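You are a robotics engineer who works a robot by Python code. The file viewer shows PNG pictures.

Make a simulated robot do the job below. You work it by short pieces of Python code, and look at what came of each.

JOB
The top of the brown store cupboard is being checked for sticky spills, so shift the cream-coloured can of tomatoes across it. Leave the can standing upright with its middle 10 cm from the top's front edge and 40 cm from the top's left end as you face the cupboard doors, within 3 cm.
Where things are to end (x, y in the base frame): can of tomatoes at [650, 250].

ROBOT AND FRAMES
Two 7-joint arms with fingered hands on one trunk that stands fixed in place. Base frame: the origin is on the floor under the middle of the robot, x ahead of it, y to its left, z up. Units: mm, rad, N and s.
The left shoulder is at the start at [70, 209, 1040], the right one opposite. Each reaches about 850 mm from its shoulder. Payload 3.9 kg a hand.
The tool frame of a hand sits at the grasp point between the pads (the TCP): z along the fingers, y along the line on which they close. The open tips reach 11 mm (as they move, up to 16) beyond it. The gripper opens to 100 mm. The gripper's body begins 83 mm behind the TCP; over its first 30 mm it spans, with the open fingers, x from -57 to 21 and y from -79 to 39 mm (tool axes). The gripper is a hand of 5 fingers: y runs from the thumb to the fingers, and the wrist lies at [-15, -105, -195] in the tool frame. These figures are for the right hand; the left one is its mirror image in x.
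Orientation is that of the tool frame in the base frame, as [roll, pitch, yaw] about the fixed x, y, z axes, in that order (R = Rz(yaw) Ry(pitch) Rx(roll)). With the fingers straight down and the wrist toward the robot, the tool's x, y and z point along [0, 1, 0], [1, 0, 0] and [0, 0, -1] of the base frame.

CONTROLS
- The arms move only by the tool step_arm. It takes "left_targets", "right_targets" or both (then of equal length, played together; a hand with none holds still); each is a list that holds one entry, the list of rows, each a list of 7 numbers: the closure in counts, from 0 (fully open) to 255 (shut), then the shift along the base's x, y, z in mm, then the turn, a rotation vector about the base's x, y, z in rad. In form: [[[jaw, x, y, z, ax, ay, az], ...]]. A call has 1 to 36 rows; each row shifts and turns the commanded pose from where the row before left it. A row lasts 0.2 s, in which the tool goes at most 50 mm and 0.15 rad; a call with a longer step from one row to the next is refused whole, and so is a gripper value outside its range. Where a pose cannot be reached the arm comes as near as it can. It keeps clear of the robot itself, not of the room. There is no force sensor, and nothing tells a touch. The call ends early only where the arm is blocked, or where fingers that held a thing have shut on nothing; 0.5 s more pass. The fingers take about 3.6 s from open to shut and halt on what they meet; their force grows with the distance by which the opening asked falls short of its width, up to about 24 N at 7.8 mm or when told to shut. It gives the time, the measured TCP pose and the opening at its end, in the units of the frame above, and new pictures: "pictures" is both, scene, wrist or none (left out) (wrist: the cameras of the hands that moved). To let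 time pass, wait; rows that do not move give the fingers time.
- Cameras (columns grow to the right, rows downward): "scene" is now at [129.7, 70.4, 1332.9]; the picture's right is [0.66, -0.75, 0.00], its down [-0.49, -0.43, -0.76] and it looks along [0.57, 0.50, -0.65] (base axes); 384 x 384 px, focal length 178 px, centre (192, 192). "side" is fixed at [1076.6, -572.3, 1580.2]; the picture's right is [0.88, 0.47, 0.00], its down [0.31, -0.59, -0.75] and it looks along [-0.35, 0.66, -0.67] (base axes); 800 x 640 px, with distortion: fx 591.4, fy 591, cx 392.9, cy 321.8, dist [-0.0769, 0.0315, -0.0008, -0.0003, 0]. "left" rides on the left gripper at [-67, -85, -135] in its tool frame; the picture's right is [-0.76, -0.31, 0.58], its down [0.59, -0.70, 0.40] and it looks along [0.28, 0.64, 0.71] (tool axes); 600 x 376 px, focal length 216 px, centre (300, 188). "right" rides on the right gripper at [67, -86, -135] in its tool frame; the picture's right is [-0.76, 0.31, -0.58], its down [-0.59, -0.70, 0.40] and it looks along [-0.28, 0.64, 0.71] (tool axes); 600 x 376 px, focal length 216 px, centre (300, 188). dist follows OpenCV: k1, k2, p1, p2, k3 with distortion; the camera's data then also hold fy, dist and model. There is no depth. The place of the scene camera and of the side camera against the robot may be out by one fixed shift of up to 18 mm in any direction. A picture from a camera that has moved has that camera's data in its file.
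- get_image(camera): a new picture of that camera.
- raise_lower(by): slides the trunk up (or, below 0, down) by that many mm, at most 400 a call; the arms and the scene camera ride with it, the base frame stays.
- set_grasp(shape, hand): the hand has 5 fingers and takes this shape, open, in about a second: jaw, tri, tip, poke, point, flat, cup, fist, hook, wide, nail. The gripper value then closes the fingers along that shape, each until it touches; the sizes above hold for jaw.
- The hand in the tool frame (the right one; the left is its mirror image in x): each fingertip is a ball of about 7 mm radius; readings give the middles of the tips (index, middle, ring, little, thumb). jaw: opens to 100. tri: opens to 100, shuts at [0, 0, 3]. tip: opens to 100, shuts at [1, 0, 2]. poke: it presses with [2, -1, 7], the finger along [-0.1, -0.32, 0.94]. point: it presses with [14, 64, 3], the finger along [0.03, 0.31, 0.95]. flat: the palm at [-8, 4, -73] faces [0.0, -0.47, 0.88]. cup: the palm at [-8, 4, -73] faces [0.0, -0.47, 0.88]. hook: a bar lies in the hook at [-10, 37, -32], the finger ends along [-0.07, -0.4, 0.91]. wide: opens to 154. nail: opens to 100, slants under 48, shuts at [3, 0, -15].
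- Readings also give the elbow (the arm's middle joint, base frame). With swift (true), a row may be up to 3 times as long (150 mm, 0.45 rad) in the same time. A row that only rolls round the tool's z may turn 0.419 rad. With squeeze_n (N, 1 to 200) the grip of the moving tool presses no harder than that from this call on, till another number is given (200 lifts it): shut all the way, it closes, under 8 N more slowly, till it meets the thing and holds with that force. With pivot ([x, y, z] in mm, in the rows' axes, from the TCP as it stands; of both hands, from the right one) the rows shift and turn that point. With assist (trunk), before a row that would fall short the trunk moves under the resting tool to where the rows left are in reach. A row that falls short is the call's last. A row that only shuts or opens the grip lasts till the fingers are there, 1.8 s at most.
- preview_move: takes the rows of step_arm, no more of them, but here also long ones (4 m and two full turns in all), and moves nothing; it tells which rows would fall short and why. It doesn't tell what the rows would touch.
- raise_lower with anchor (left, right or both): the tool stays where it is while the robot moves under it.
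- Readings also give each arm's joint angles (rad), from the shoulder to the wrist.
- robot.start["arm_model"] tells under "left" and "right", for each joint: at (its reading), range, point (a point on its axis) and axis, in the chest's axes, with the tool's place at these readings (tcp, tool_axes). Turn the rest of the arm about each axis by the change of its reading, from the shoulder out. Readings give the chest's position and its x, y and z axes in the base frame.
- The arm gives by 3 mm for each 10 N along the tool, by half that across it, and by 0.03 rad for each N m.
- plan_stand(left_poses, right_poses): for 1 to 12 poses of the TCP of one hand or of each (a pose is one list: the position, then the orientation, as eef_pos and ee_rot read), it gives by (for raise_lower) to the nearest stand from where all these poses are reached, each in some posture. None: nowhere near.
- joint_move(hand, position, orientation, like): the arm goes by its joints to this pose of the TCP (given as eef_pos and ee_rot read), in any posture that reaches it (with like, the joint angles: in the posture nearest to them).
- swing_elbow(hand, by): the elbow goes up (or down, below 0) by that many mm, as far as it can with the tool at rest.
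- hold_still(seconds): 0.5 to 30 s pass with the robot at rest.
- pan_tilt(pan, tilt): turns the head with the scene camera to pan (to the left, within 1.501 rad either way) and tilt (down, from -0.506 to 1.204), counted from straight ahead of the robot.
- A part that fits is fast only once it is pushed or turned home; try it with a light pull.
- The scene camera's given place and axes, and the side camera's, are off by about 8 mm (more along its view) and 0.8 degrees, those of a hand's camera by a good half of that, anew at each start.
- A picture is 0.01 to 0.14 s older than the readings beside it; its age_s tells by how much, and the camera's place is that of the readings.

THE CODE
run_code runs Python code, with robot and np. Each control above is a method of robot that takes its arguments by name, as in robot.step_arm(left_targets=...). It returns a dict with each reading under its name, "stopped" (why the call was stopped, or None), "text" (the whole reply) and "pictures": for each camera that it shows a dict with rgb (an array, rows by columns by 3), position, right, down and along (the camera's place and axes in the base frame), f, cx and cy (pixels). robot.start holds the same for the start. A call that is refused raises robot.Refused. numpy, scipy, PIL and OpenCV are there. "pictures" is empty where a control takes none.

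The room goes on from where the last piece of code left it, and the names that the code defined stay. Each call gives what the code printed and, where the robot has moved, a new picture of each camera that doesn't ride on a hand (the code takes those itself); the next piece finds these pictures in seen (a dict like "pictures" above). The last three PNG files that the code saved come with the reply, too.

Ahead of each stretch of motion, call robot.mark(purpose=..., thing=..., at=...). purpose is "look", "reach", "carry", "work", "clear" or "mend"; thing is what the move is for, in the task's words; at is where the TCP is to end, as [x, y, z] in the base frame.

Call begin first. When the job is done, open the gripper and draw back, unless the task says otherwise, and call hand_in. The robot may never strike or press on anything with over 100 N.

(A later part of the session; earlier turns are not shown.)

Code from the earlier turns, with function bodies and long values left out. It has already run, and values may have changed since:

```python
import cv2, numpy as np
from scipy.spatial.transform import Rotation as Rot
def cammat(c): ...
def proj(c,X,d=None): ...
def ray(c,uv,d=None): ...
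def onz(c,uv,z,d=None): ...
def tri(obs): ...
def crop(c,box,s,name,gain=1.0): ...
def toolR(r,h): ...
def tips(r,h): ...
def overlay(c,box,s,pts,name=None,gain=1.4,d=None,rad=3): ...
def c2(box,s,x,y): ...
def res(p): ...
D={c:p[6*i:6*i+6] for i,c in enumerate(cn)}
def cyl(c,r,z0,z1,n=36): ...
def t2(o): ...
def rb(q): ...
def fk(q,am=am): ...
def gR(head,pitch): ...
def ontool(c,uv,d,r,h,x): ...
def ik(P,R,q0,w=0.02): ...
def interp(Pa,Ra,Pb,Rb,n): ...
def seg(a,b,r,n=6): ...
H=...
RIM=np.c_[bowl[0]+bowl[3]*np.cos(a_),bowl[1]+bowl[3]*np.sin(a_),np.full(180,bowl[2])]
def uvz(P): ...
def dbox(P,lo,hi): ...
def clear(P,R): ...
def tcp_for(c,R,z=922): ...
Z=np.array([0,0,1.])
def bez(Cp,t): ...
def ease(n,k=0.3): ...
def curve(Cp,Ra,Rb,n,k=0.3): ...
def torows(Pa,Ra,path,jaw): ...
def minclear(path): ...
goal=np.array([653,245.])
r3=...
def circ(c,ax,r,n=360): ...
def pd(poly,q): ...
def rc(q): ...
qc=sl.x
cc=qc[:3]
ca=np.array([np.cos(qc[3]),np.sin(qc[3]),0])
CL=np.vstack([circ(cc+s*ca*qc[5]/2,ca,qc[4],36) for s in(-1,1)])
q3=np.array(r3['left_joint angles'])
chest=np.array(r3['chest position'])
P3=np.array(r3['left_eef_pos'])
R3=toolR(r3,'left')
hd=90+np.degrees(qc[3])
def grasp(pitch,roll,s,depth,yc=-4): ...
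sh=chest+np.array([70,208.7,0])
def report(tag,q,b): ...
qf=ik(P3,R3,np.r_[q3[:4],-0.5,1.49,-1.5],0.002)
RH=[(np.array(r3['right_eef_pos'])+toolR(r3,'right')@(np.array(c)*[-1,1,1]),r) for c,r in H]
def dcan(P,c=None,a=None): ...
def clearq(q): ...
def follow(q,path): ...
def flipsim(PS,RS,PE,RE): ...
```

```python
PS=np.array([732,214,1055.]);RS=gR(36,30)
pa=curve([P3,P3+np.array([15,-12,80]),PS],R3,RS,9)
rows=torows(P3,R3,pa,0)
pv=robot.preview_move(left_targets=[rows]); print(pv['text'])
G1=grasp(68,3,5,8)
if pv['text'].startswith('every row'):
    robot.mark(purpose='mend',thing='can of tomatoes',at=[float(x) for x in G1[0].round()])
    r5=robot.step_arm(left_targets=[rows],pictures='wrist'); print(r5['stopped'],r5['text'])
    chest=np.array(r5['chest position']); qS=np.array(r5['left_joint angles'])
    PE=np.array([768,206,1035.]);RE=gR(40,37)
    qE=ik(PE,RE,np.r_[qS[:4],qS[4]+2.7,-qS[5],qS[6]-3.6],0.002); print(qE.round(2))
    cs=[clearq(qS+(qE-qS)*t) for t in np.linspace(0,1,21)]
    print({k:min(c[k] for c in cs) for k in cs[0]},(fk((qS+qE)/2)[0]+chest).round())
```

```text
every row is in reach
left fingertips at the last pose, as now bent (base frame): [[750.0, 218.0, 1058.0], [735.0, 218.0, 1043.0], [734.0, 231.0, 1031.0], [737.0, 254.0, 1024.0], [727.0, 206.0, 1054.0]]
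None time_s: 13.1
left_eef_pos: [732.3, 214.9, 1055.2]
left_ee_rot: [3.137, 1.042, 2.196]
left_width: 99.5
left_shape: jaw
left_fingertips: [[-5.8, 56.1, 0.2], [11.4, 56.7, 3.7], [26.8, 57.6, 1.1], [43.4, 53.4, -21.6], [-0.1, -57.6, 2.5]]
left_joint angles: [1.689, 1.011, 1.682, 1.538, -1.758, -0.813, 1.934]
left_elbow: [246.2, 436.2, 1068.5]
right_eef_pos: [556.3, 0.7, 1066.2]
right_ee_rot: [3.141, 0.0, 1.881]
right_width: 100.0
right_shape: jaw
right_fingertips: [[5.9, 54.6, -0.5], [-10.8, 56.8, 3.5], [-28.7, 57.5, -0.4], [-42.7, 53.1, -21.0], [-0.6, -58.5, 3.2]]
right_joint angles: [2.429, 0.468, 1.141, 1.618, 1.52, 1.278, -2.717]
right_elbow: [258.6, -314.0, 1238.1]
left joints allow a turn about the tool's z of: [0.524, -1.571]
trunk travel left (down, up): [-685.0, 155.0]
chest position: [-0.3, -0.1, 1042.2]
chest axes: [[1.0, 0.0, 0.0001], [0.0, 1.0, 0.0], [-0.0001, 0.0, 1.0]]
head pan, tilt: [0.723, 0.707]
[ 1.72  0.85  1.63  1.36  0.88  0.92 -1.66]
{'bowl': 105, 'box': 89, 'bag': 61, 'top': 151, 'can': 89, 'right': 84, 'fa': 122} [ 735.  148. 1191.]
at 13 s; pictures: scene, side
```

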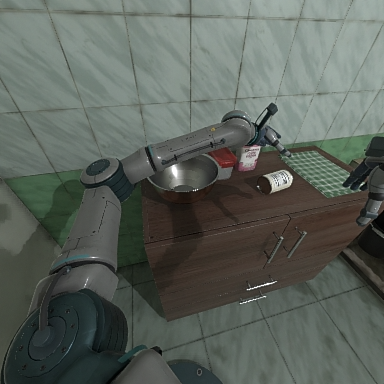

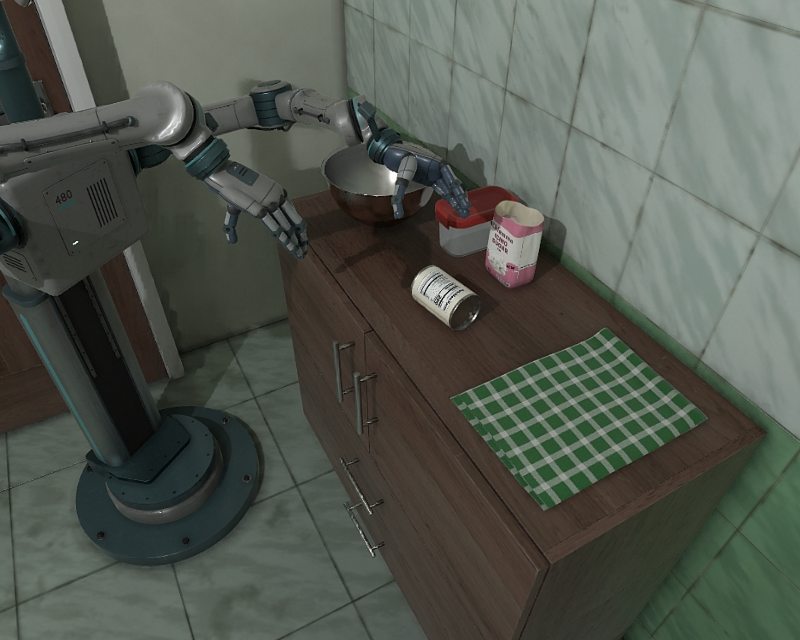

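```python
r6=robot.joint_move(hand='left',position=PE.tolist(),orientation=Rot.from_matrix(RE).as_euler('xyz').tolist(),like=qE.tolist())
print(r6['stopped'],r6['text'])
```

```text
None time_s: 17.3
left_eef_pos: [766.7, 206.1, 1033.6]
left_ee_rot: [3.139, 0.924, 2.267]
left_width: 99.5
left_shape: jaw
left_fingertips: [[-5.8, 56.1, 0.2], [11.4, 56.7, 3.7], [26.8, 57.6, 1.1], [43.4, 53.4, -21.6], [-0.1, -57.6, 2.5]]
left_joint angles: [1.758, 0.848, 1.573, 1.363, 0.902, 0.902, -1.641]
left_elbow: [279.7, 406.3, 1080.5]
right_eef_pos: [556.4, 0.8, 1066.1]
right_ee_rot: [3.141, 0.0, 1.881]
right_width: 100.0
right_shape: jaw
right_fingertips: [[5.9, 54.6, -0.5], [-10.8, 56.8, 3.5], [-28.7, 57.5, -0.4], [-42.7, 53.1, -21.0], [-0.6, -58.5, 3.2]]
right_joint angles: [2.429, 0.468, 1.141, 1.618, 1.52, 1.278, -2.717]
right_elbow: [258.6, -314.0, 1238.1]
trunk travel left (down, up): [-685.0, 155.0]
chest position: [-0.2, 0.0, 1042.3]
chest axes: [[1.0, 0.0, 0.0], [0.0, 1.0, -0.0001], [0.0, 0.0001, 1.0]]
head pan, tilt: [0.723, 0.707]
at 17 s; pictures: scene, side
```

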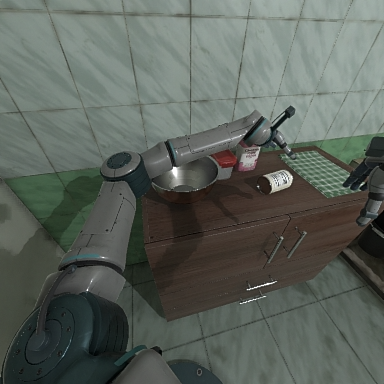

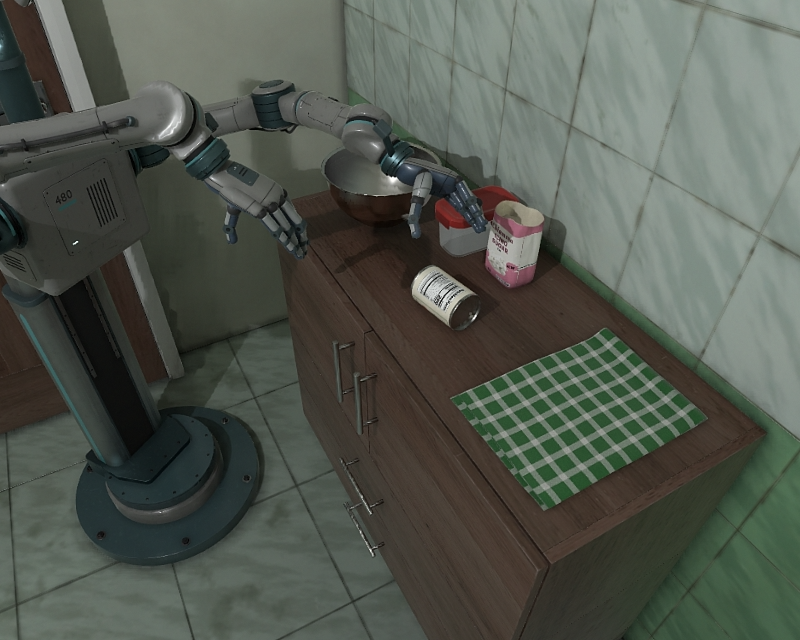

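```python
chest=np.array(r6['chest position']); q6_=np.array(r6['left_joint angles'])
def chain(*n):
    o=[]
    for a,b in zip(n,n[1:]): o+=[np.array(a)+(np.array(b)-np.array(a))*t for t in np.linspace(0,1,10)]
    return np.array(o)
FM={'index':chain((-6,31,-82,9.5),(-6,42,-38,9),(-6,49,-17,8),(-6,56,0,7)),'middle':chain((11,31,-84,9.5),(11,44,-37,9),(11,57,4,7.5)),
    'ring':chain((28,29,-81,9),(28,44,-39,8.5),(27,58,1,7)),'little':chain((44,19,-80,8.5),(44,35,-48,7.5),(43,54,-21,6.5)),
    'thumb':chain((0,-40,-100,17),(0,-44,-68,16),(0,-46,-52,12),(0,-53,-38,9),(0,-60,-23,10),(0,-58,3,7.5))}
def fclear(P,R,c=None,a=None):
    o={k:round(min(dcan(P+R@x[:3],c,a)-x[3] for x in m),1) for k,m in FM.items()}
    o['table']=round(min((P+R@x[:3])[2]-x[3]-851 for m in FM.values() for x in m),1); return {k:float(x) for k,x in o.items()}
for a in[(72,3,10,10,-5),(72,3,10,12,-6),(75,3,10,12,-6),(100,0,20,21,-3),(100,0,20,21,-2),(96,0,20,21,-3),(90,0,20,21,-3)]:
    print(a,fclear(*grasp(*a)))
G1=grasp(72,3,12,11,-6); pre1=G1[0]-G1[1][:,2]*70
dragv=np.array([668,232,cc[2]])-cc
G2=grasp(98,0,22,21,-3); G2=(G2[0]+dragv,G2[1])
ct=G2[1].T@(cc+dragv-G2[0]); RU=gR(70,8); PU=np.array([653,245,851+54.4])-RU@ct
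W=[(PE,RE),(pre1,G1[1]),G1,(G1[0]+dragv,G1[1]),G2,(PU+8*Z,RU),(PU,RU)]
q=q6_.copy()
for a,b in zip(W,W[1:]):
    q,c=follow(q,interp(*a,*b,8)); print(b[0].round(),q.round(2),c)
rows=[[0,*(b[0]-a[0]),*Rot.from_matrix(b[1]@a[1].T).as_rotvec()] for a,b in zip(W,W[1:])]
print(robot.preview_move(left_targets=[[[float(x) for x in w] for w in rows]])['text'])
L6=robot.get_image(camera='left')['pictures']['left']
overlay(L6,(0,0,600,376),2,CL,'a.png',d=D['L'],rad=2,gain=1.2)
```

```text
(72, 3, 10, 10, -5) {'index': 7.8, 'middle': 7.2, 'ring': 6.5, 'little': 0.9, 'thumb': 7.5, 'table': 15.3}
(72, 3, 10, 12, -6) {'index': 8.0, 'middle': 7.5, 'ring': 6.8, 'little': 0.9, 'thumb': 5.5, 'table': 13.5}
(75, 3, 10, 12, -6) {'index': 8.0, 'middle': 7.8, 'ring': 7.4, 'little': 2.2, 'thumb': 5.9, 'table': 13.2}
(100, 0, 20, 21, -3) {'index': 1.2, 'middle': 3.7, 'ring': 6.0, 'little': 6.0, 'thumb': 3.2, 'table': 6.8}
(100, 0, 20, 21, -2) {'index': 0.2, 'middle': 2.8, 'ring': 5.1, 'little': 5.2, 'thumb': 4.1, 'table': 6.8}
(96, 0, 20, 21, -3) {'index': 1.4, 'middle': 3.5, 'ring': 5.4, 'little': 4.3, 'thumb': 3.4, 'table': 6.6}
(90, 0, 20, 21, -3) {'index': 1.6, 'middle': 3.1, 'ring': 4.3, 'little': 1.6, 'thumb': 3.5, 'table': 5.4}
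[766. 209. 945.] [ 1.87  0.32  1.2   0.88  0.73  1.63 -1.79] {'bowl': 127, 'box': 57, 'bag': 69, 'top': 77, 'can': 25, 'right': 69, 'fa': 134}
[787. 203. 879.] [ 1.72  0.22  1.22  0.7   0.73  1.5  -1.74] {'bowl': 144, 'box': 59, 'bag': 68, 'top': 11, 'can': -1, 'right': 64, 'fa': 149}
[685. 232. 879.] [ 1.91  0.64  1.12  1.48  0.59  1.67 -1.5 ] {'bowl': 70, 'box': 44, 'bag': 72, 'top': 11, 'can': -1, 'right': 61, 'fa': 131}
[687. 227. 868.] [ 1.85  0.27  1.02  0.88  0.83  1.93 -2.12] {'bowl': 73, 'box': 47, 'bag': 103, 'top': 3, 'can': 8, 'right': 54, 'fa': 135}
[674. 241. 932.] [ 1.63  1.06  1.22  1.97 -0.49  1.42 -0.23] {'bowl': 48, 'box': 43, 'bag': 101, 'top': 11, 'can': 18, 'right': 60, 'fa': 73}
[674. 241. 924.] [ 1.61  1.06  1.22  1.96 -0.51  1.43 -0.21] {'bowl': 50, 'box': 43, 'bag': 101, 'top': 23, 'can': 43, 'right': 157, 'fa': 73}
every row is in reach
left fingertips at the last pose, as now bent (base frame): [[694.0, 293.0, 930.0], [695.0, 293.0, 913.0], [691.0, 296.0, 898.0], [667.0, 300.0, 885.0], [657.0, 185.0, 924.0]]
at 17 s; pictures: scene, side, a.png
```

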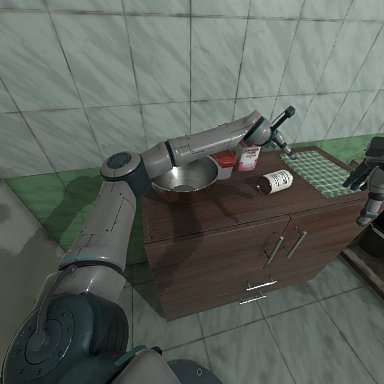

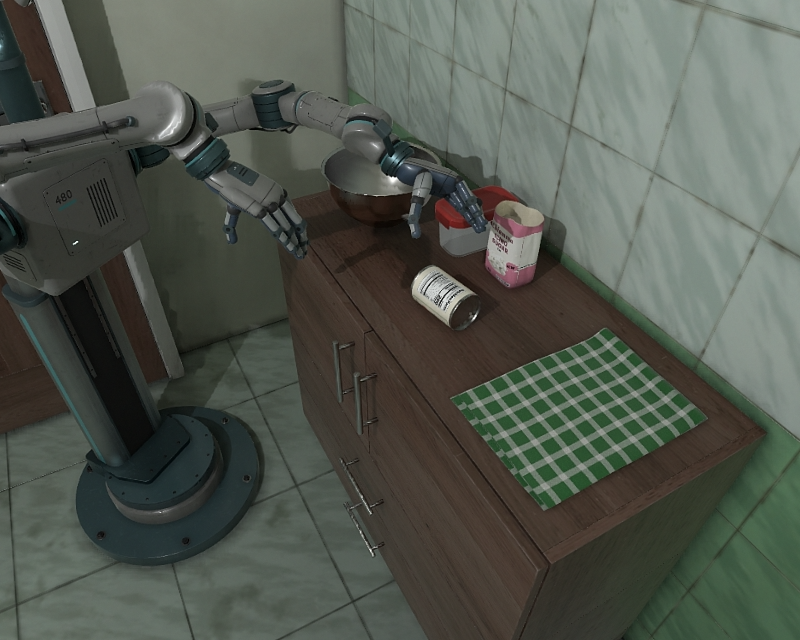

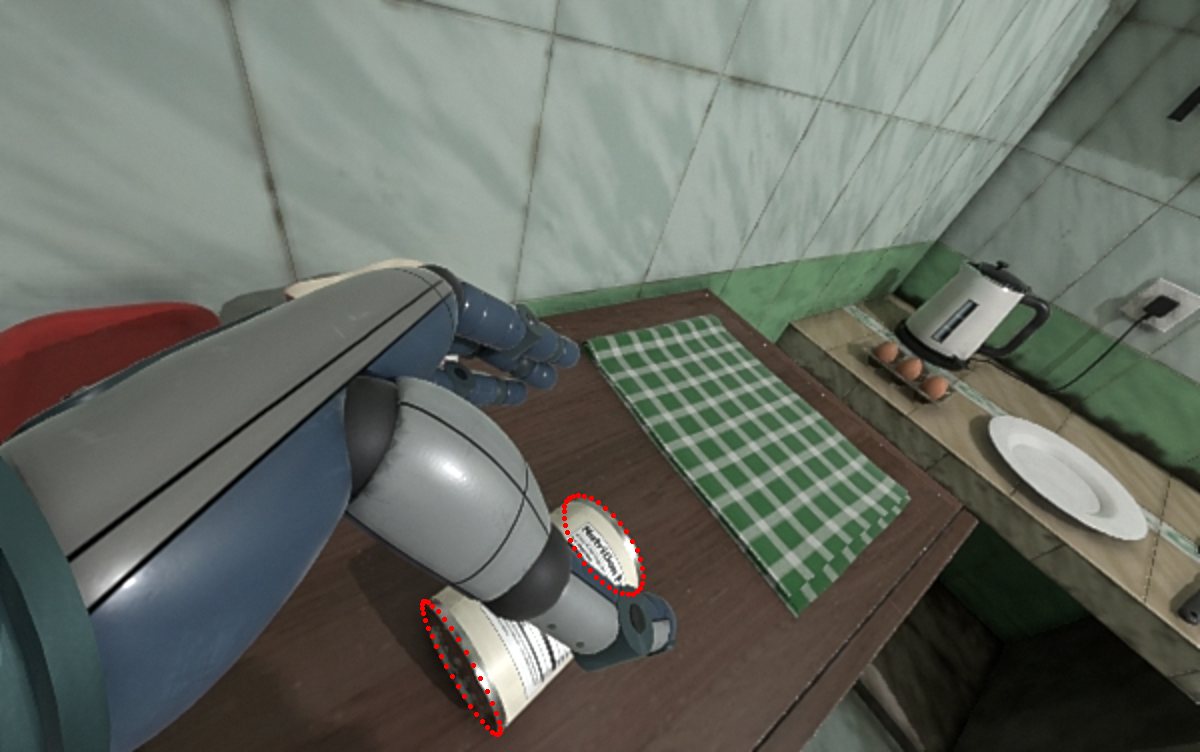

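```python
G1=grasp(74,3,12,11,-6)
pp=curve([PE,G1[0]-G1[1][:,2]*90,G1[0]],RE,RE,12,0.3)
w=Rot.from_matrix(G1[1]@RE.T).as_rotvec(); ss=np.r_[ease(8,0.25),np.ones(4)]
path=[(p_[0],Rot.from_rotvec(w*s).as_matrix()@RE) for p_,s in zip(pp,ss)]
# keep the descent late enough that the turn is done before the tips reach the can
tt=np.array([.03,.1,.19,.28,.37,.46,.55,.65,.77,.88,.96,1])
path=[(bez([PE,G1[0]-G1[1][:,2]*90,G1[0]],t),b[1]) for t,b in zip(tt,path)]
for b in path: print(b[0].round(),fclear(*b))
rows=torows(PE,RE,path,0); A=np.array(rows); print(np.linalg.norm(A[:,4:],axis=1).max())
if min(min(fclear(*b).values()) for b in path)>0 and np.linalg.norm(A[:,4:],axis=1).max()<0.15:
    robot.mark(purpose='mend',thing='can of tomatoes',at=[float(x) for x in G1[0].round()])
    r7=robot.step_arm(left_targets=[rows+[[255,0,0,0,0,0,0]]],squeeze_n=12,pictures='wrist'); print(r7['stopped'],r7['text'],G1[0])
    L7=r7['pictures']['left']; s7=robot.get_image(camera='side')['pictures']['side']
    overlay(L7,(0,0,600,376),2,CL,'a.png',d=D['L'],rad=2,gain=1.2)
    overlay(s7,(370,200,520,350),7,np.vstack([CL,tips(r7,'left')]),'b.png',d=D['sd'],rad=2,gain=1.2)
```

```text
[ 768.  206. 1031.] {'index': 110.4, 'middle': 96.5, 'ring': 89.9, 'little': 95.2, 'thumb': 104.6, 'table': 150.8}
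[ 767.  207. 1021.] {'index': 100.8, 'middle': 87.9, 'ring': 82.4, 'little': 89.0, 'thumb': 96.0, 'table': 141.8}
[ 767.  207. 1008.] {'index': 88.8, 'middle': 77.3, 'ring': 73.3, 'little': 81.4, 'thumb': 84.4, 'table': 130.6}
[767. 207. 995.] {'index': 77.3, 'middle': 67.3, 'ring': 64.6, 'little': 73.8, 'thumb': 72.4, 'table': 119.9}
[768. 207. 981.] {'index': 66.3, 'middle': 57.8, 'ring': 56.4, 'little': 66.1, 'thumb': 60.0, 'table': 109.5}
[769. 207. 967.] {'index': 55.9, 'middle': 48.8, 'ring': 48.4, 'little': 58.3, 'thumb': 47.3, 'table': 99.5}
[771. 207. 953.] {'index': 45.9, 'middle': 40.0, 'ring': 40.2, 'little': 49.6, 'thumb': 35.2, 'table': 88.6}
[773. 206. 937.] {'index': 35.2, 'middle': 30.5, 'ring': 31.0, 'little': 38.5, 'thumb': 23.5, 'table': 72.7}
[777. 206. 918.] {'index': 24.5, 'middle': 21.7, 'ring': 22.4, 'little': 26.0, 'thumb': 12.8, 'table': 53.1}
[781. 205. 899.] {'index': 16.2, 'middle': 15.2, 'ring': 15.4, 'little': 14.5, 'thumb': 7.4, 'table': 34.8}
[785. 204. 886.] {'index': 10.9, 'middle': 10.4, 'ring': 10.2, 'little': 6.0, 'thumb': 6.9, 'table': 21.2}
[787. 203. 879.] {'index': 8.3, 'middle': 8.0, 'ring': 7.6, 'little': 2.2, 'thumb': 6.4, 'table': 14.3}
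0.13277576836499932
None time_s: 23.1
left_eef_pos: [786.5, 204.1, 878.2]
left_ee_rot: [3.088, 0.279, 2.706]
left_width: 57.0
left_shape: jaw
left_fingertips: [[-5.1, 36.1, 4.5], [11.1, 32.7, 4.4], [28.5, 31.4, 0.2], [43.5, 38.1, -14.2], [-2.6, -47.3, 3.7]]
left_joint angles: [1.717, 0.182, 1.189, 0.628, 0.775, 1.513, -1.796]
left_elbow: [355.9, 233.4, 1073.4]
right_eef_pos: [556.5, 0.6, 1066.1]
right_ee_rot: [3.141, 0.0, 1.881]
right_width: 100.0
right_shape: jaw
right_fingertips: [[5.9, 54.6, -0.5], [-10.8, 56.8, 3.5], [-28.7, 57.5, -0.4], [-42.7, 53.1, -21.0], [-0.6, -58.5, 3.2]]
right_joint angles: [2.429, 0.468, 1.141, 1.618, 1.52, 1.278, -2.717]
right_elbow: [258.6, -314.0, 1238.1]
left joints allow a turn about the tool's z of: [1.222, 0.0]
trunk travel left (down, up): [-685.0, 155.0]
chest position: [-0.1, -0.1, 1042.3]
chest axes: [[1.0, 0.0, -0.0001], [0.0, 1.0, 0.0], [0.0001, 0.0, 1.0]]
head pan, tilt: [0.723, 0.707] [786.8292272  203.27562702 878.68697286]
at 23 s; pictures: scene, side, a.png, b.png
```

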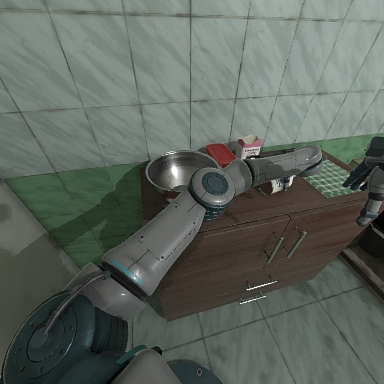

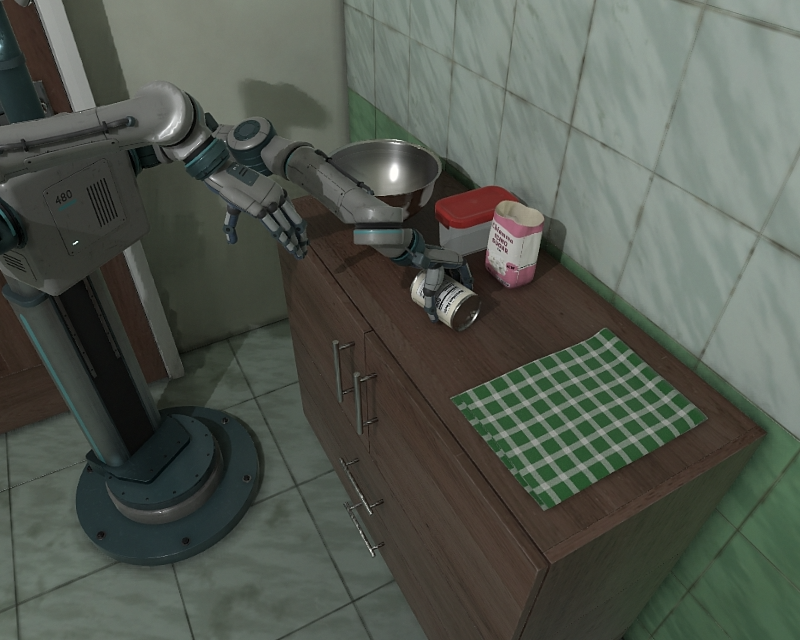

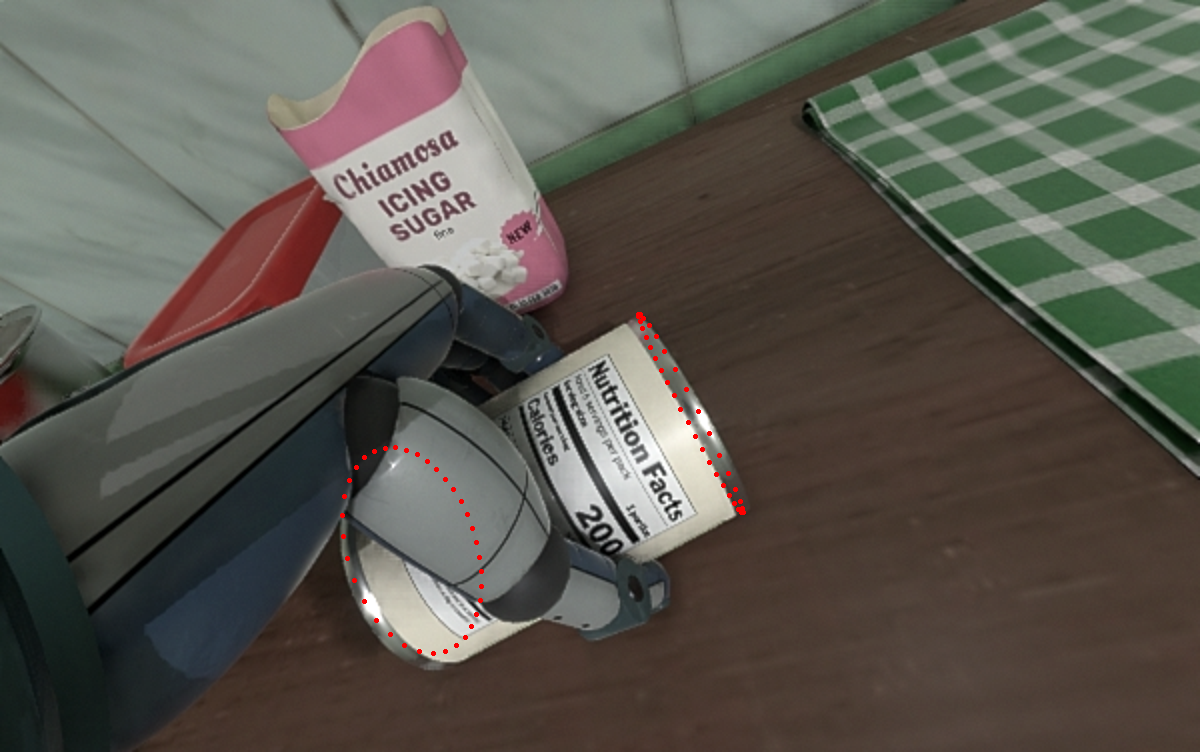

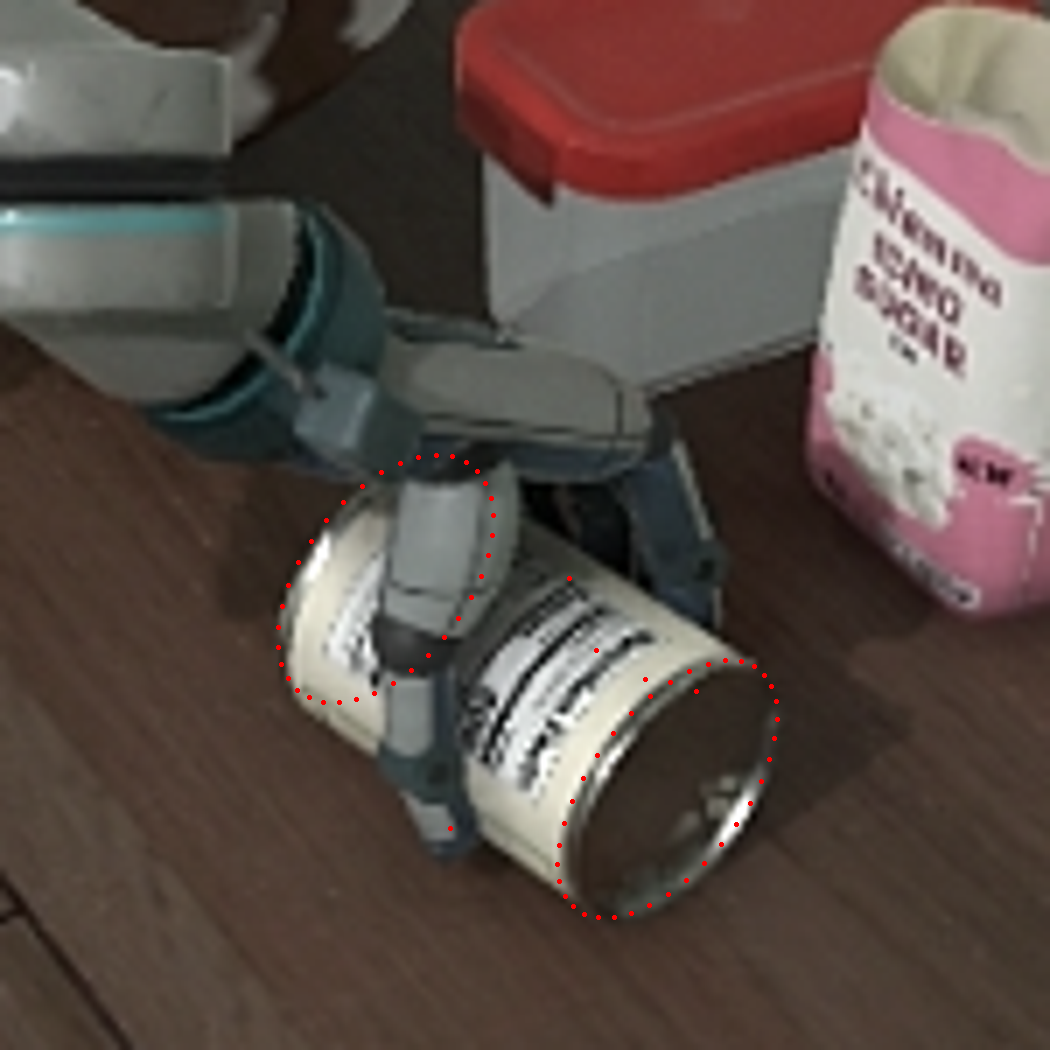

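```python
dragv=np.array([670,234,cc[2]])-cc
Pd=G1[0]+dragv
path=curve([G1[0],G1[0]+0.1*dragv+6*Z,Pd-0.1*dragv+6*Z,Pd],G1[1],G1[1],8,0.35)
rows=torows(G1[0],G1[1],path,255)+[[0,0,0,0,0,0,0]]
robot.mark(purpose='mend',thing='can of tomatoes',at=[float(x) for x in Pd.round()])
r8=robot.step_arm(left_targets=[rows],pictures='wrist'); print(r8['stopped'],r8['text'],Pd)
L8=r8['pictures']['left']; s8=robot.get_image(camera='side')['pictures']['side']; R8=robot.get_image(camera='right')['pictures']['right']
overlay(L8,(140,120,420,360),4,CL+dragv,'a.png',d=D['L'],rad=2,gain=1.2)
overlay(s8,(330,190,460,320),8,np.vstack([CL+dragv,tips(r8,'left')]),'b.png',d=D['sd'],rad=2,gain=1.2)
overlay(R8,(50,0,350,220),4,np.vstack([CL+dragv,tips(r8,'left')]),'c.png',d=D['R'],rad=2,gain=1.2)
```

```text
None time_s: 26.1
left_eef_pos: [687.9, 234.2, 879.8]
left_ee_rot: [3.088, 0.279, 2.706]
left_width: 98.2
left_shape: jaw
left_fingertips: [[-5.3, 55.0, -0.3], [11.1, 57.5, 3.7], [28.1, 57.6, 0.1], [44.1, 54.0, -21.6], [0.0, -57.8, 3.3]]
left_joint angles: [1.922, 0.62, 1.107, 1.44, 0.628, 1.677, -1.543]
left_elbow: [308.5, 355.8, 1113.6]
right_eef_pos: [556.4, 0.6, 1066.0]
right_ee_rot: [3.141, 0.0, 1.881]
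right_width: 100.0
right_shape: jaw
right_fingertips: [[5.9, 54.6, -0.5], [-10.8, 56.8, 3.5], [-28.7, 57.5, -0.4], [-42.7, 53.1, -21.0], [-0.6, -58.5, 3.2]]
right_joint angles: [2.429, 0.468, 1.141, 1.618, 1.522, 1.279, -2.717]
right_elbow: [255.8, -312.9, 1237.3]
left joints allow a turn about the tool's z of: [1.396, -1.222]
trunk travel left (down, up): [-685.0, 155.0]
chest position: [-0.2, -0.1, 1042.0]
chest axes: [[1.0, 0.0, 0.0], [0.0, 1.0, 0.0], [0.0, 0.0, 1.0]]
head pan, tilt: [0.723, 0.707] [686.39472472 233.8832939  878.68697286]
at 26 s; pictures: scene, side, a.png, b.png, c.png
```

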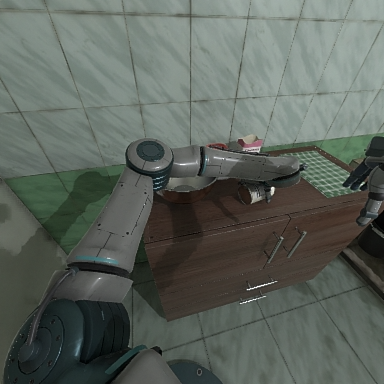

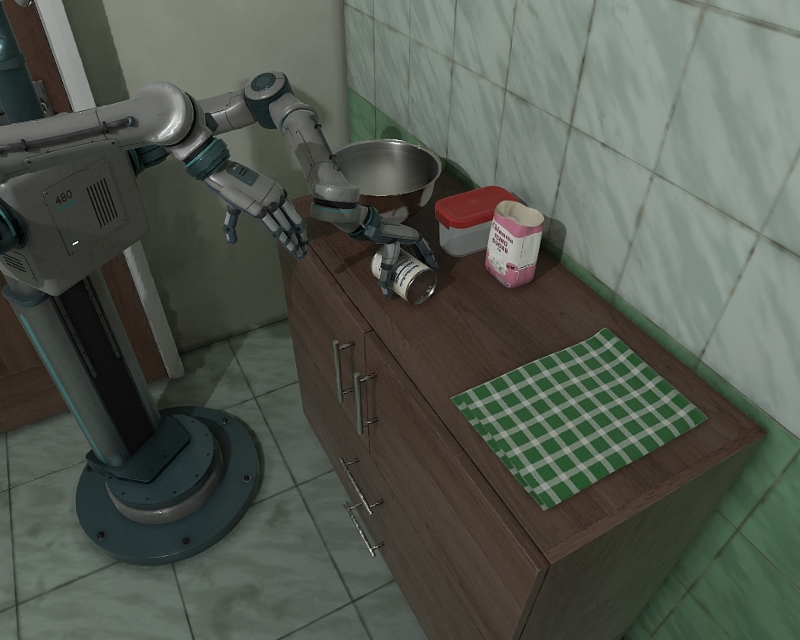

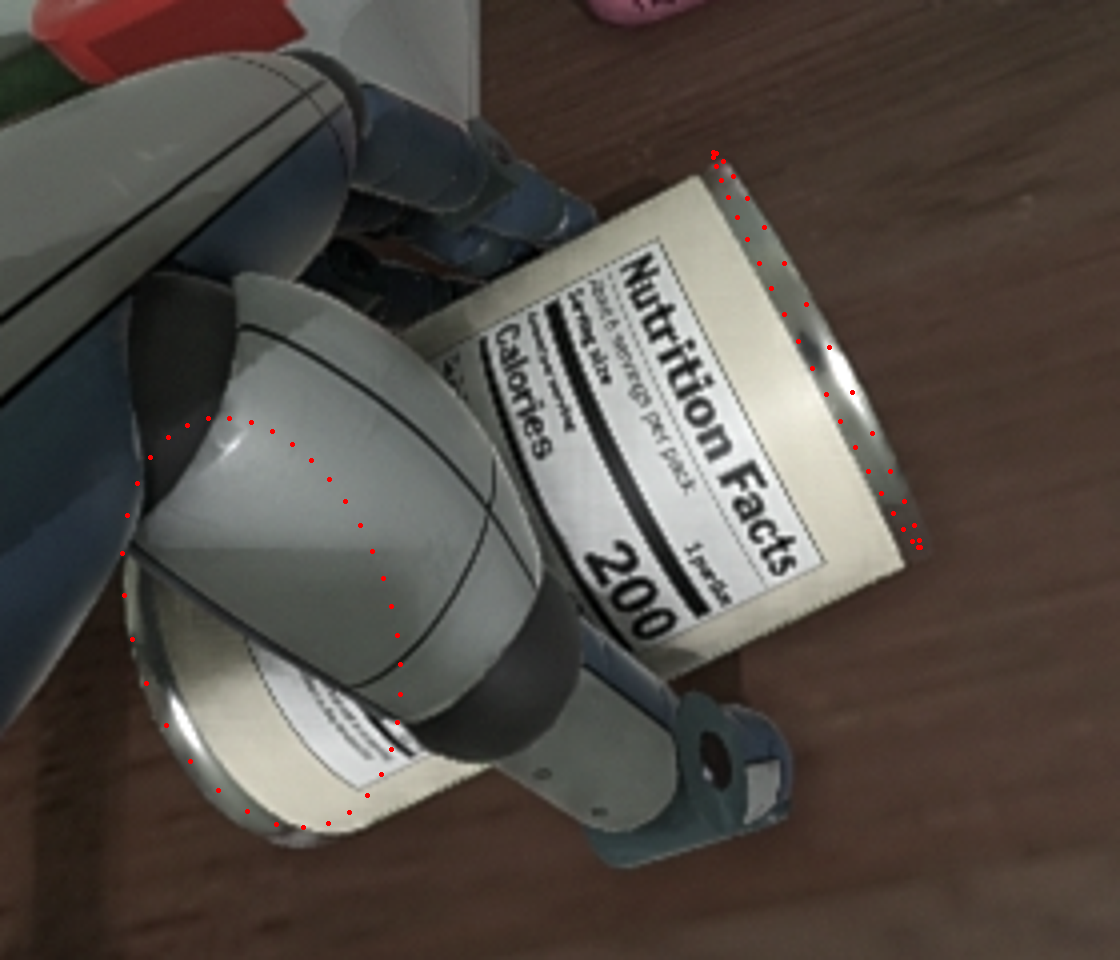

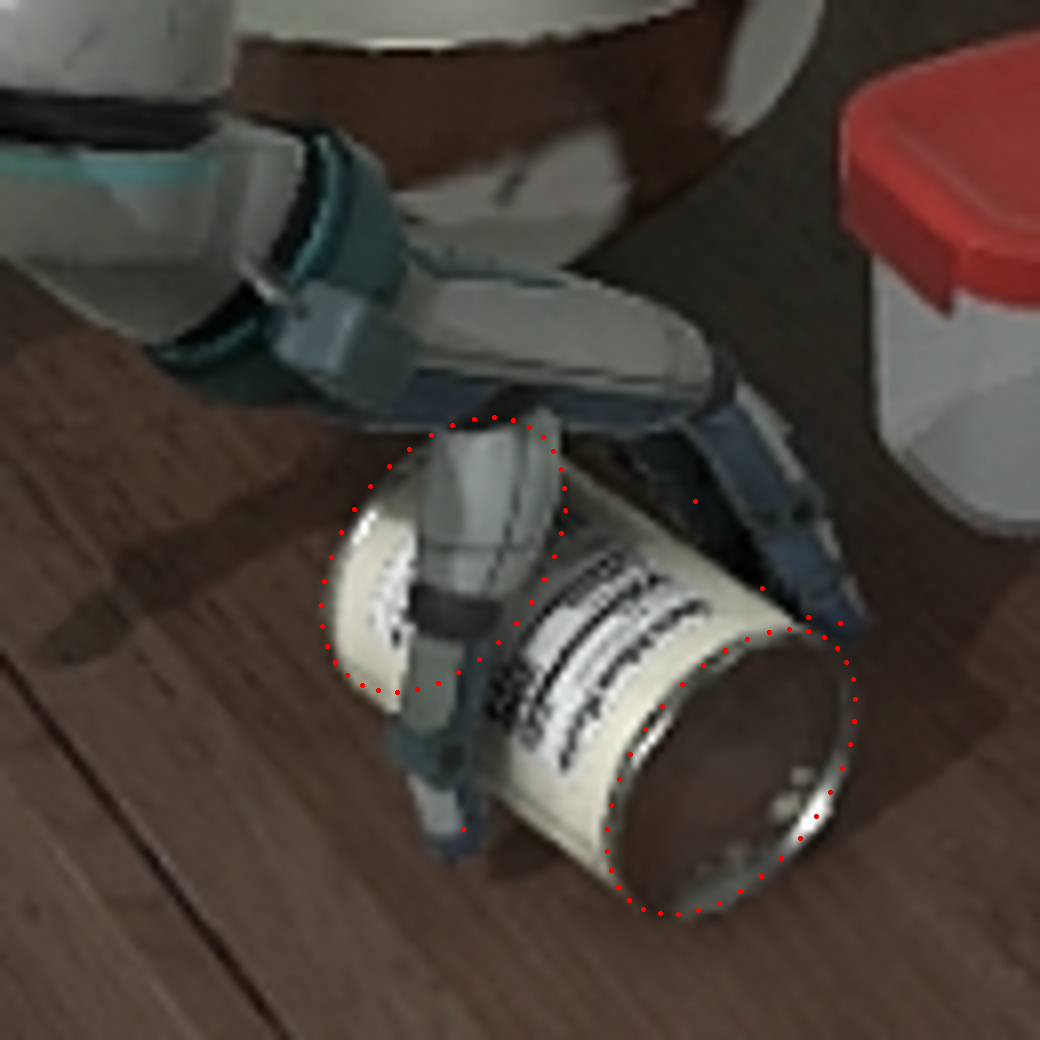

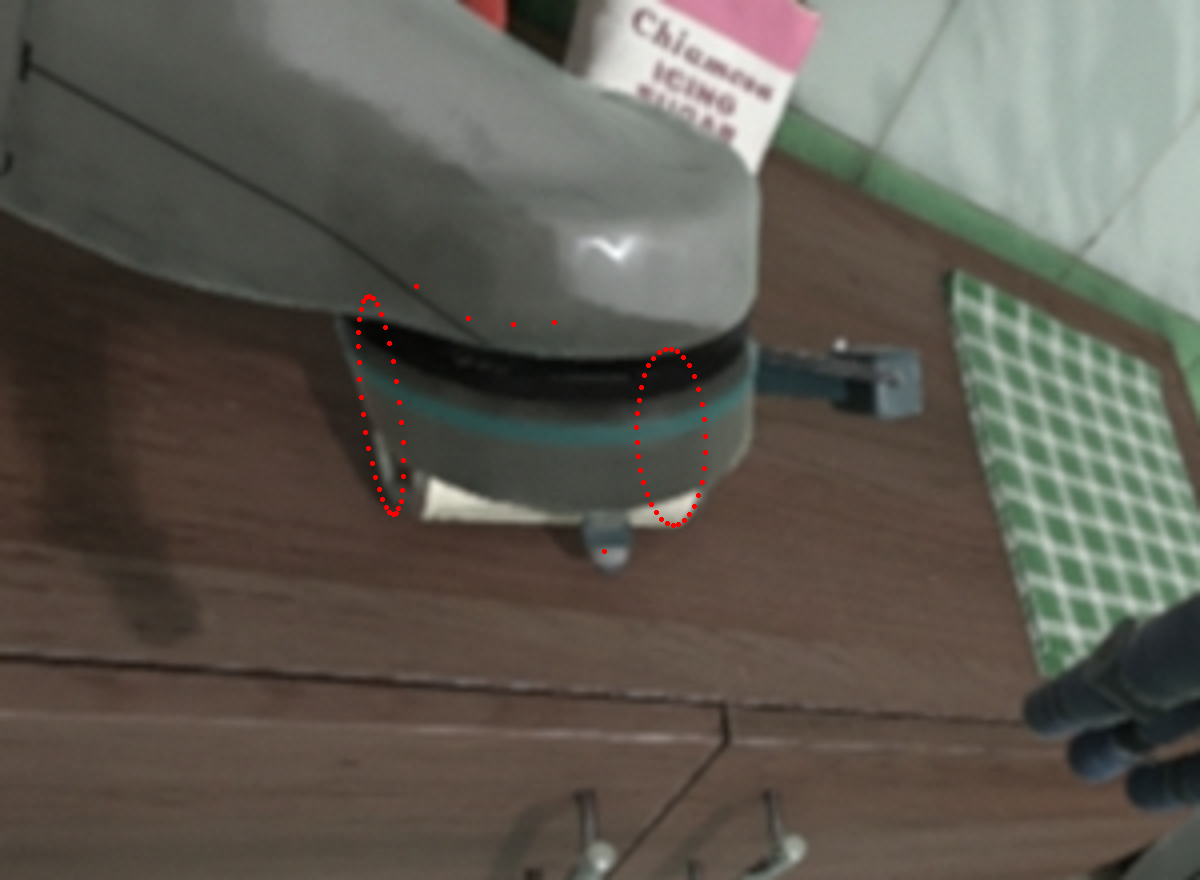

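```python
cc=np.array([671,232.7,888.9]); ah=np.radians(-23.4); ca=np.array([np.cos(ah),np.sin(ah),0]); hd=90+np.degrees(ah)
CL=np.vstack([circ(cc+s*ca*54.35,ca,37.6,36) for s in(-1,1)])
G2=grasp(98,0,19,19,-4)
path=curve([Pd,G2[0]],G1[1],G2[1],5,0.25)
for b in path: print(b[0].round(),fclear(*b))
rows=torows(Pd,G1[1],path,0)
pv=robot.preview_move(left_targets=[rows]); print(pv['text'])
if pv['text'].startswith('every row'):
    robot.mark(purpose='mend',thing='can of tomatoes',at=[float(x) for x in G2[0].round()])
    r9=robot.step_arm(left_targets=[rows+[[255,0,0,0,0,0,0]]],squeeze_n=20,pictures='wrist'); print(r9['stopped'],r9['text'],G2[0])
    L9=r9['pictures']['left']; s9=robot.get_image(camera='side')['pictures']['side']
    overlay(L9,(140,120,420,360),4,CL,'a.png',d=D['L'],rad=2,gain=1.2)
    overlay(s9,(330,190,460,320),8,np.vstack([CL,tips(r9,'left')]),'b.png',d=D['sd'],rad=2,gain=1.2)
    print([round(dcan(t),1) for t in tips(r9,'left')])
```

```text
[687. 233. 878.] {'index': 8.3, 'middle': 8.5, 'ring': 8.5, 'little': 3.7, 'thumb': 5.8, 'table': 13.6}
[687. 232. 876.] {'index': 6.9, 'middle': 7.6, 'ring': 8.3, 'little': 5.0, 'thumb': 5.7, 'table': 12.2}
[687. 231. 873.] {'index': 5.2, 'middle': 6.7, 'ring': 8.0, 'little': 6.1, 'thumb': 5.2, 'table': 10.7}
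[687. 230. 871.] {'index': 3.6, 'middle': 5.7, 'ring': 7.6, 'little': 6.9, 'thumb': 4.2, 'table': 9.2}
[688. 230. 870.] {'index': 2.9, 'middle': 5.3, 'ring': 7.3, 'little': 7.1, 'thumb': 3.7, 'table': 8.6}
every row is in reach
left fingertips at the last pose, as now bent (base frame): [[715.0, 279.0, 869.0], [700.0, 286.0, 868.0], [685.0, 294.0, 874.0], [672.0, 295.0, 897.0], [664.0, 177.0, 867.0]]
None time_s: 30.1
left_eef_pos: [687.2, 231.7, 870.4]
left_ee_rot: [-3.142, -0.138, 2.731]
left_width: 62.4
left_shape: jaw
left_fingertips: [[-6.6, 39.7, 3.8], [11.2, 31.5, 3.7], [28.6, 35.4, -0.1], [43.5, 51.9, -20.2], [-1.2, -42.4, 3.1]]
left_joint angles: [1.864, 0.262, 0.991, 0.873, 0.859, 1.922, -2.119]
left_elbow: [347.3, 261.0, 1109.0]
right_eef_pos: [556.5, 0.7, 1066.1]
right_ee_rot: [3.141, 0.0, 1.881]
right_width: 100.0
right_shape: jaw
right_fingertips: [[5.9, 54.6, -0.5], [-10.8, 56.8, 3.5], [-28.7, 57.5, -0.4], [-42.7, 53.1, -21.0], [-0.6, -58.5, 3.2]]
right_joint angles: [2.429, 0.468, 1.141, 1.618, 1.522, 1.279, -2.717]
right_elbow: [255.8, -312.9, 1237.3]
left joints allow a turn about the tool's z of: [1.222, -0.175]
trunk travel left (down, up): [-685.0, 155.0]
chest position: [-0.1, -0.1, 1042.0]
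chest axes: [[1.0, 0.0, -0.0001], [0.0, 1.0, 0.0], [0.0001, 0.0, 1.0]]
head pan, tilt: [0.723, 0.707] [687.59912106 229.87538235 870.08490669]
[np.float64(13.3), np.float64(4.9), np.float64(6.0), np.float64(20.5), np.float64(5.3)]
at 30 s; pictures: scene, side, a.png, b.png
```

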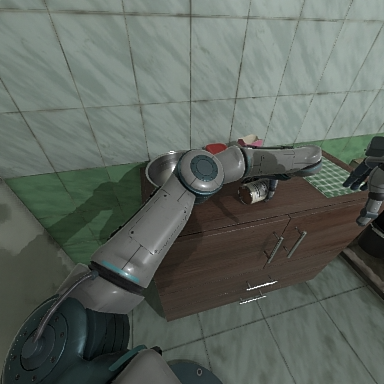

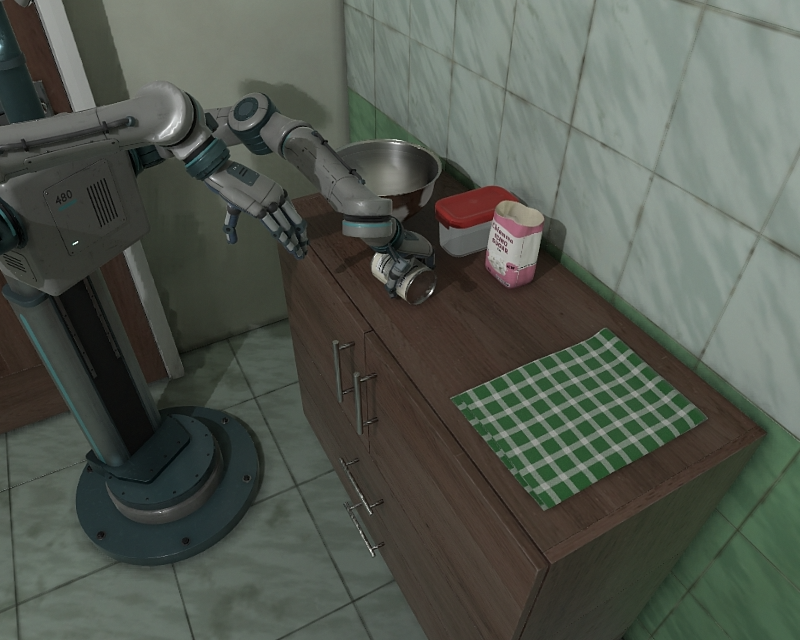

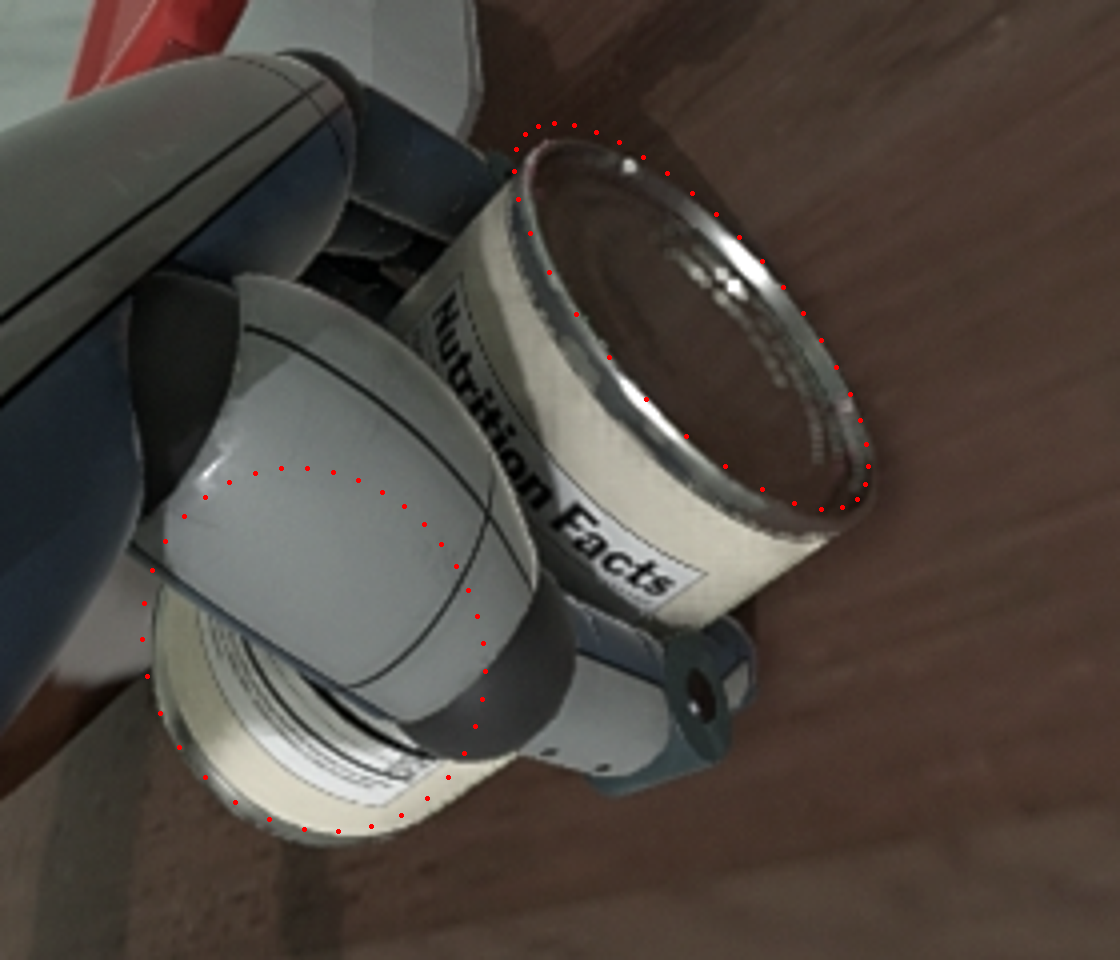

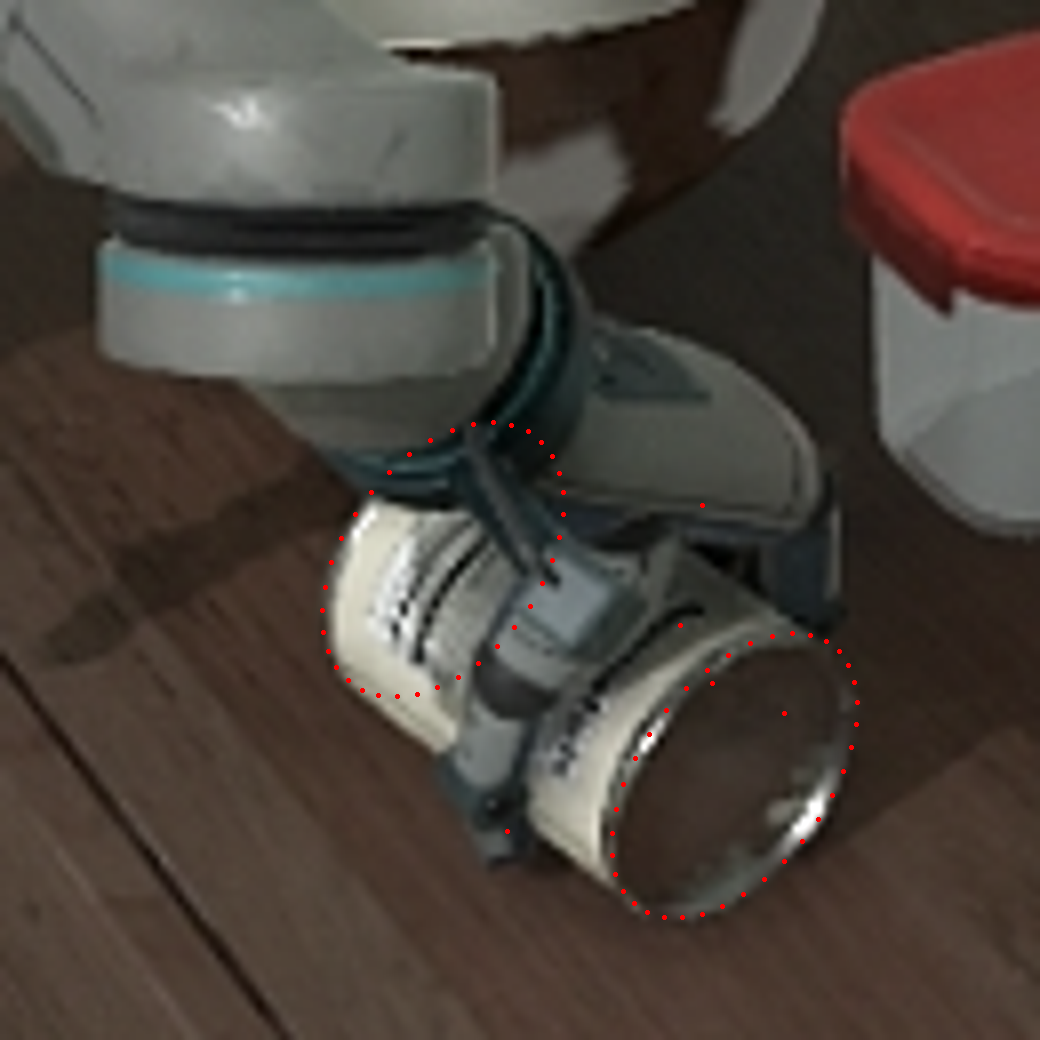

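```python
chest=np.array(r9['chest position'])
cc=np.array([670.6,231.8,888.9])
P9=np.array(r9['left_eef_pos']);R9=toolR(r9,'left')
ct=R9.T@(cc-P9); at_=R9.T@ca; print(ct,at_)
RU=gR(70,8); print('end axis',RU@at_)
w=Rot.from_matrix(RU@G2[1].T).as_rotvec()
off0=G2[0]-(cc-G2[1]@ct)
path=[]
for s in ease(18,0.25):
    Rr=Rot.from_rotvec(w*s).as_matrix()@G2[1]; sz=(Rr@at_)[2]
    c=np.r_[cc[:2]+(goal-cc[:2])*s,851.3+37.6*np.sqrt(max(0,1-sz*sz))+54.35*sz+8*min(1,s/0.08)]
    path.append((c-Rr@ct+off0*(1-s),Rr))
q,c=follow(np.array(r9['left_joint angles']),path); print(q.round(2),c,(fk(q)[2][3]+chest).round())
rows=torows(*G2,path,255); print(np.linalg.norm(np.array(rows)[:,4:],axis=1).max())
pv=robot.preview_move(left_targets=[rows]); print(pv['text'])
def canpts(r):
    R=toolR(r,'left');c=np.array(r['left_eef_pos'])+R@ct;a=R@at_
    return np.vstack([circ(c+s*a*54.35,a,37.6,36) for s in(-1,1)])
if pv['text'].startswith('every row') and c['fa']>60 and c['bowl']>20:
    PH=path[-1][0]
    robot.mark(purpose='mend',thing='can of tomatoes',at=[float(x) for x in (PH-8*Z).round()])
    r10=robot.step_arm(left_targets=[rows],pictures='wrist'); print(r10['stopped'],r10['text'],PH)
    L10=r10['pictures']['left']; s10=robot.get_image(camera='side')['pictures']['side']; R10=robot.get_image(camera='right')['pictures']['right']
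    C10=canpts(r10); print('bottom',C10[:36].mean(0),C10[:36,2].min(),'top',C10[36:].mean(0))
    overlay(L10,(140,120,420,360),4,C10,'a.png',d=D['L'],rad=2,gain=1.2)
    overlay(s10,(330,190,460,320),8,np.vstack([C10,tips(r10,'left')]),'b.png',d=D['sd'],rad=2,gain=1.2)
    overlay(R10,(50,0,350,220),4,np.vstack([C10,tips(r10,'left')]),'c.png',d=D['R'],rad=2,gain=1.2)
```

```text
[ 17.66002408  -6.52763823 -16.22755338] [-0.99049074  0.00224164 -0.13756117]
end axis [0.00229578 0.00154991 0.99999616]
[ 1.67  1.07  1.17  1.97 -0.49  1.42 -0.2 ] {'bowl': 41, 'box': 40, 'bag': 98, 'top': 6, 'can': -2, 'right': 58, 'fa': 72} [ 234.  448. 1046.]
0.11642047503308381
every row is in reach
left fingertips at the last pose, as now bent (base frame): [[691.0, 279.0, 934.0], [686.0, 274.0, 918.0], [681.0, 279.0, 901.0], [667.0, 303.0, 889.0], [661.0, 204.0, 930.0]]
None time_s: 34.2
left_eef_pos: [673.1, 242.8, 928.7]
left_ee_rot: [-3.128, 1.432, 2.803]
left_width: 60.6
left_shape: jaw
left_fingertips: [[-4.9, 40.8, 3.4], [10.7, 32.8, 4.0], [28.1, 35.4, 1.3], [43.2, 41.1, -14.5], [0.7, -42.1, 3.1]]
left_joint angles: [1.703, 1.058, 1.126, 1.974, -0.485, 1.415, -0.18]
left_elbow: [234.4, 447.6, 1052.5]
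right_eef_pos: [555.6, 0.5, 1066.0]
right_ee_rot: [3.141, 0.0, 1.881]
right_width: 100.0
right_shape: jaw
right_fingertips: [[5.9, 54.6, -0.5], [-10.8, 56.8, 3.5], [-28.7, 57.5, -0.4], [-42.7, 53.1, -21.0], [-0.6, -58.5, 3.2]]
right_joint angles: [2.429, 0.468, 1.141, 1.618, 1.522, 1.279, -2.717]
right_elbow: [254.8, -316.1, 1238.8]
left joints allow a turn about the tool's z of: [5.934, -3.665]
trunk travel left (down, up): [-685.0, 155.0]
chest position: [0.9, 1.3, 1041.9]
chest axes: [[1.0, 0.0, -0.0007], [0.0, 1.0, -0.0002], [0.0007, 0.0002, 1.0]]
head pan, tilt: [0.723, 0.707] [672.64267138 244.7972198  928.98366204]
bottom [653.34291339 242.83456589 859.11745454] 858.9598323247942 top [653.57747316 243.22575219 967.81649756]
at 34 s; pictures: scene, side, a.png, b.png, c.png
```

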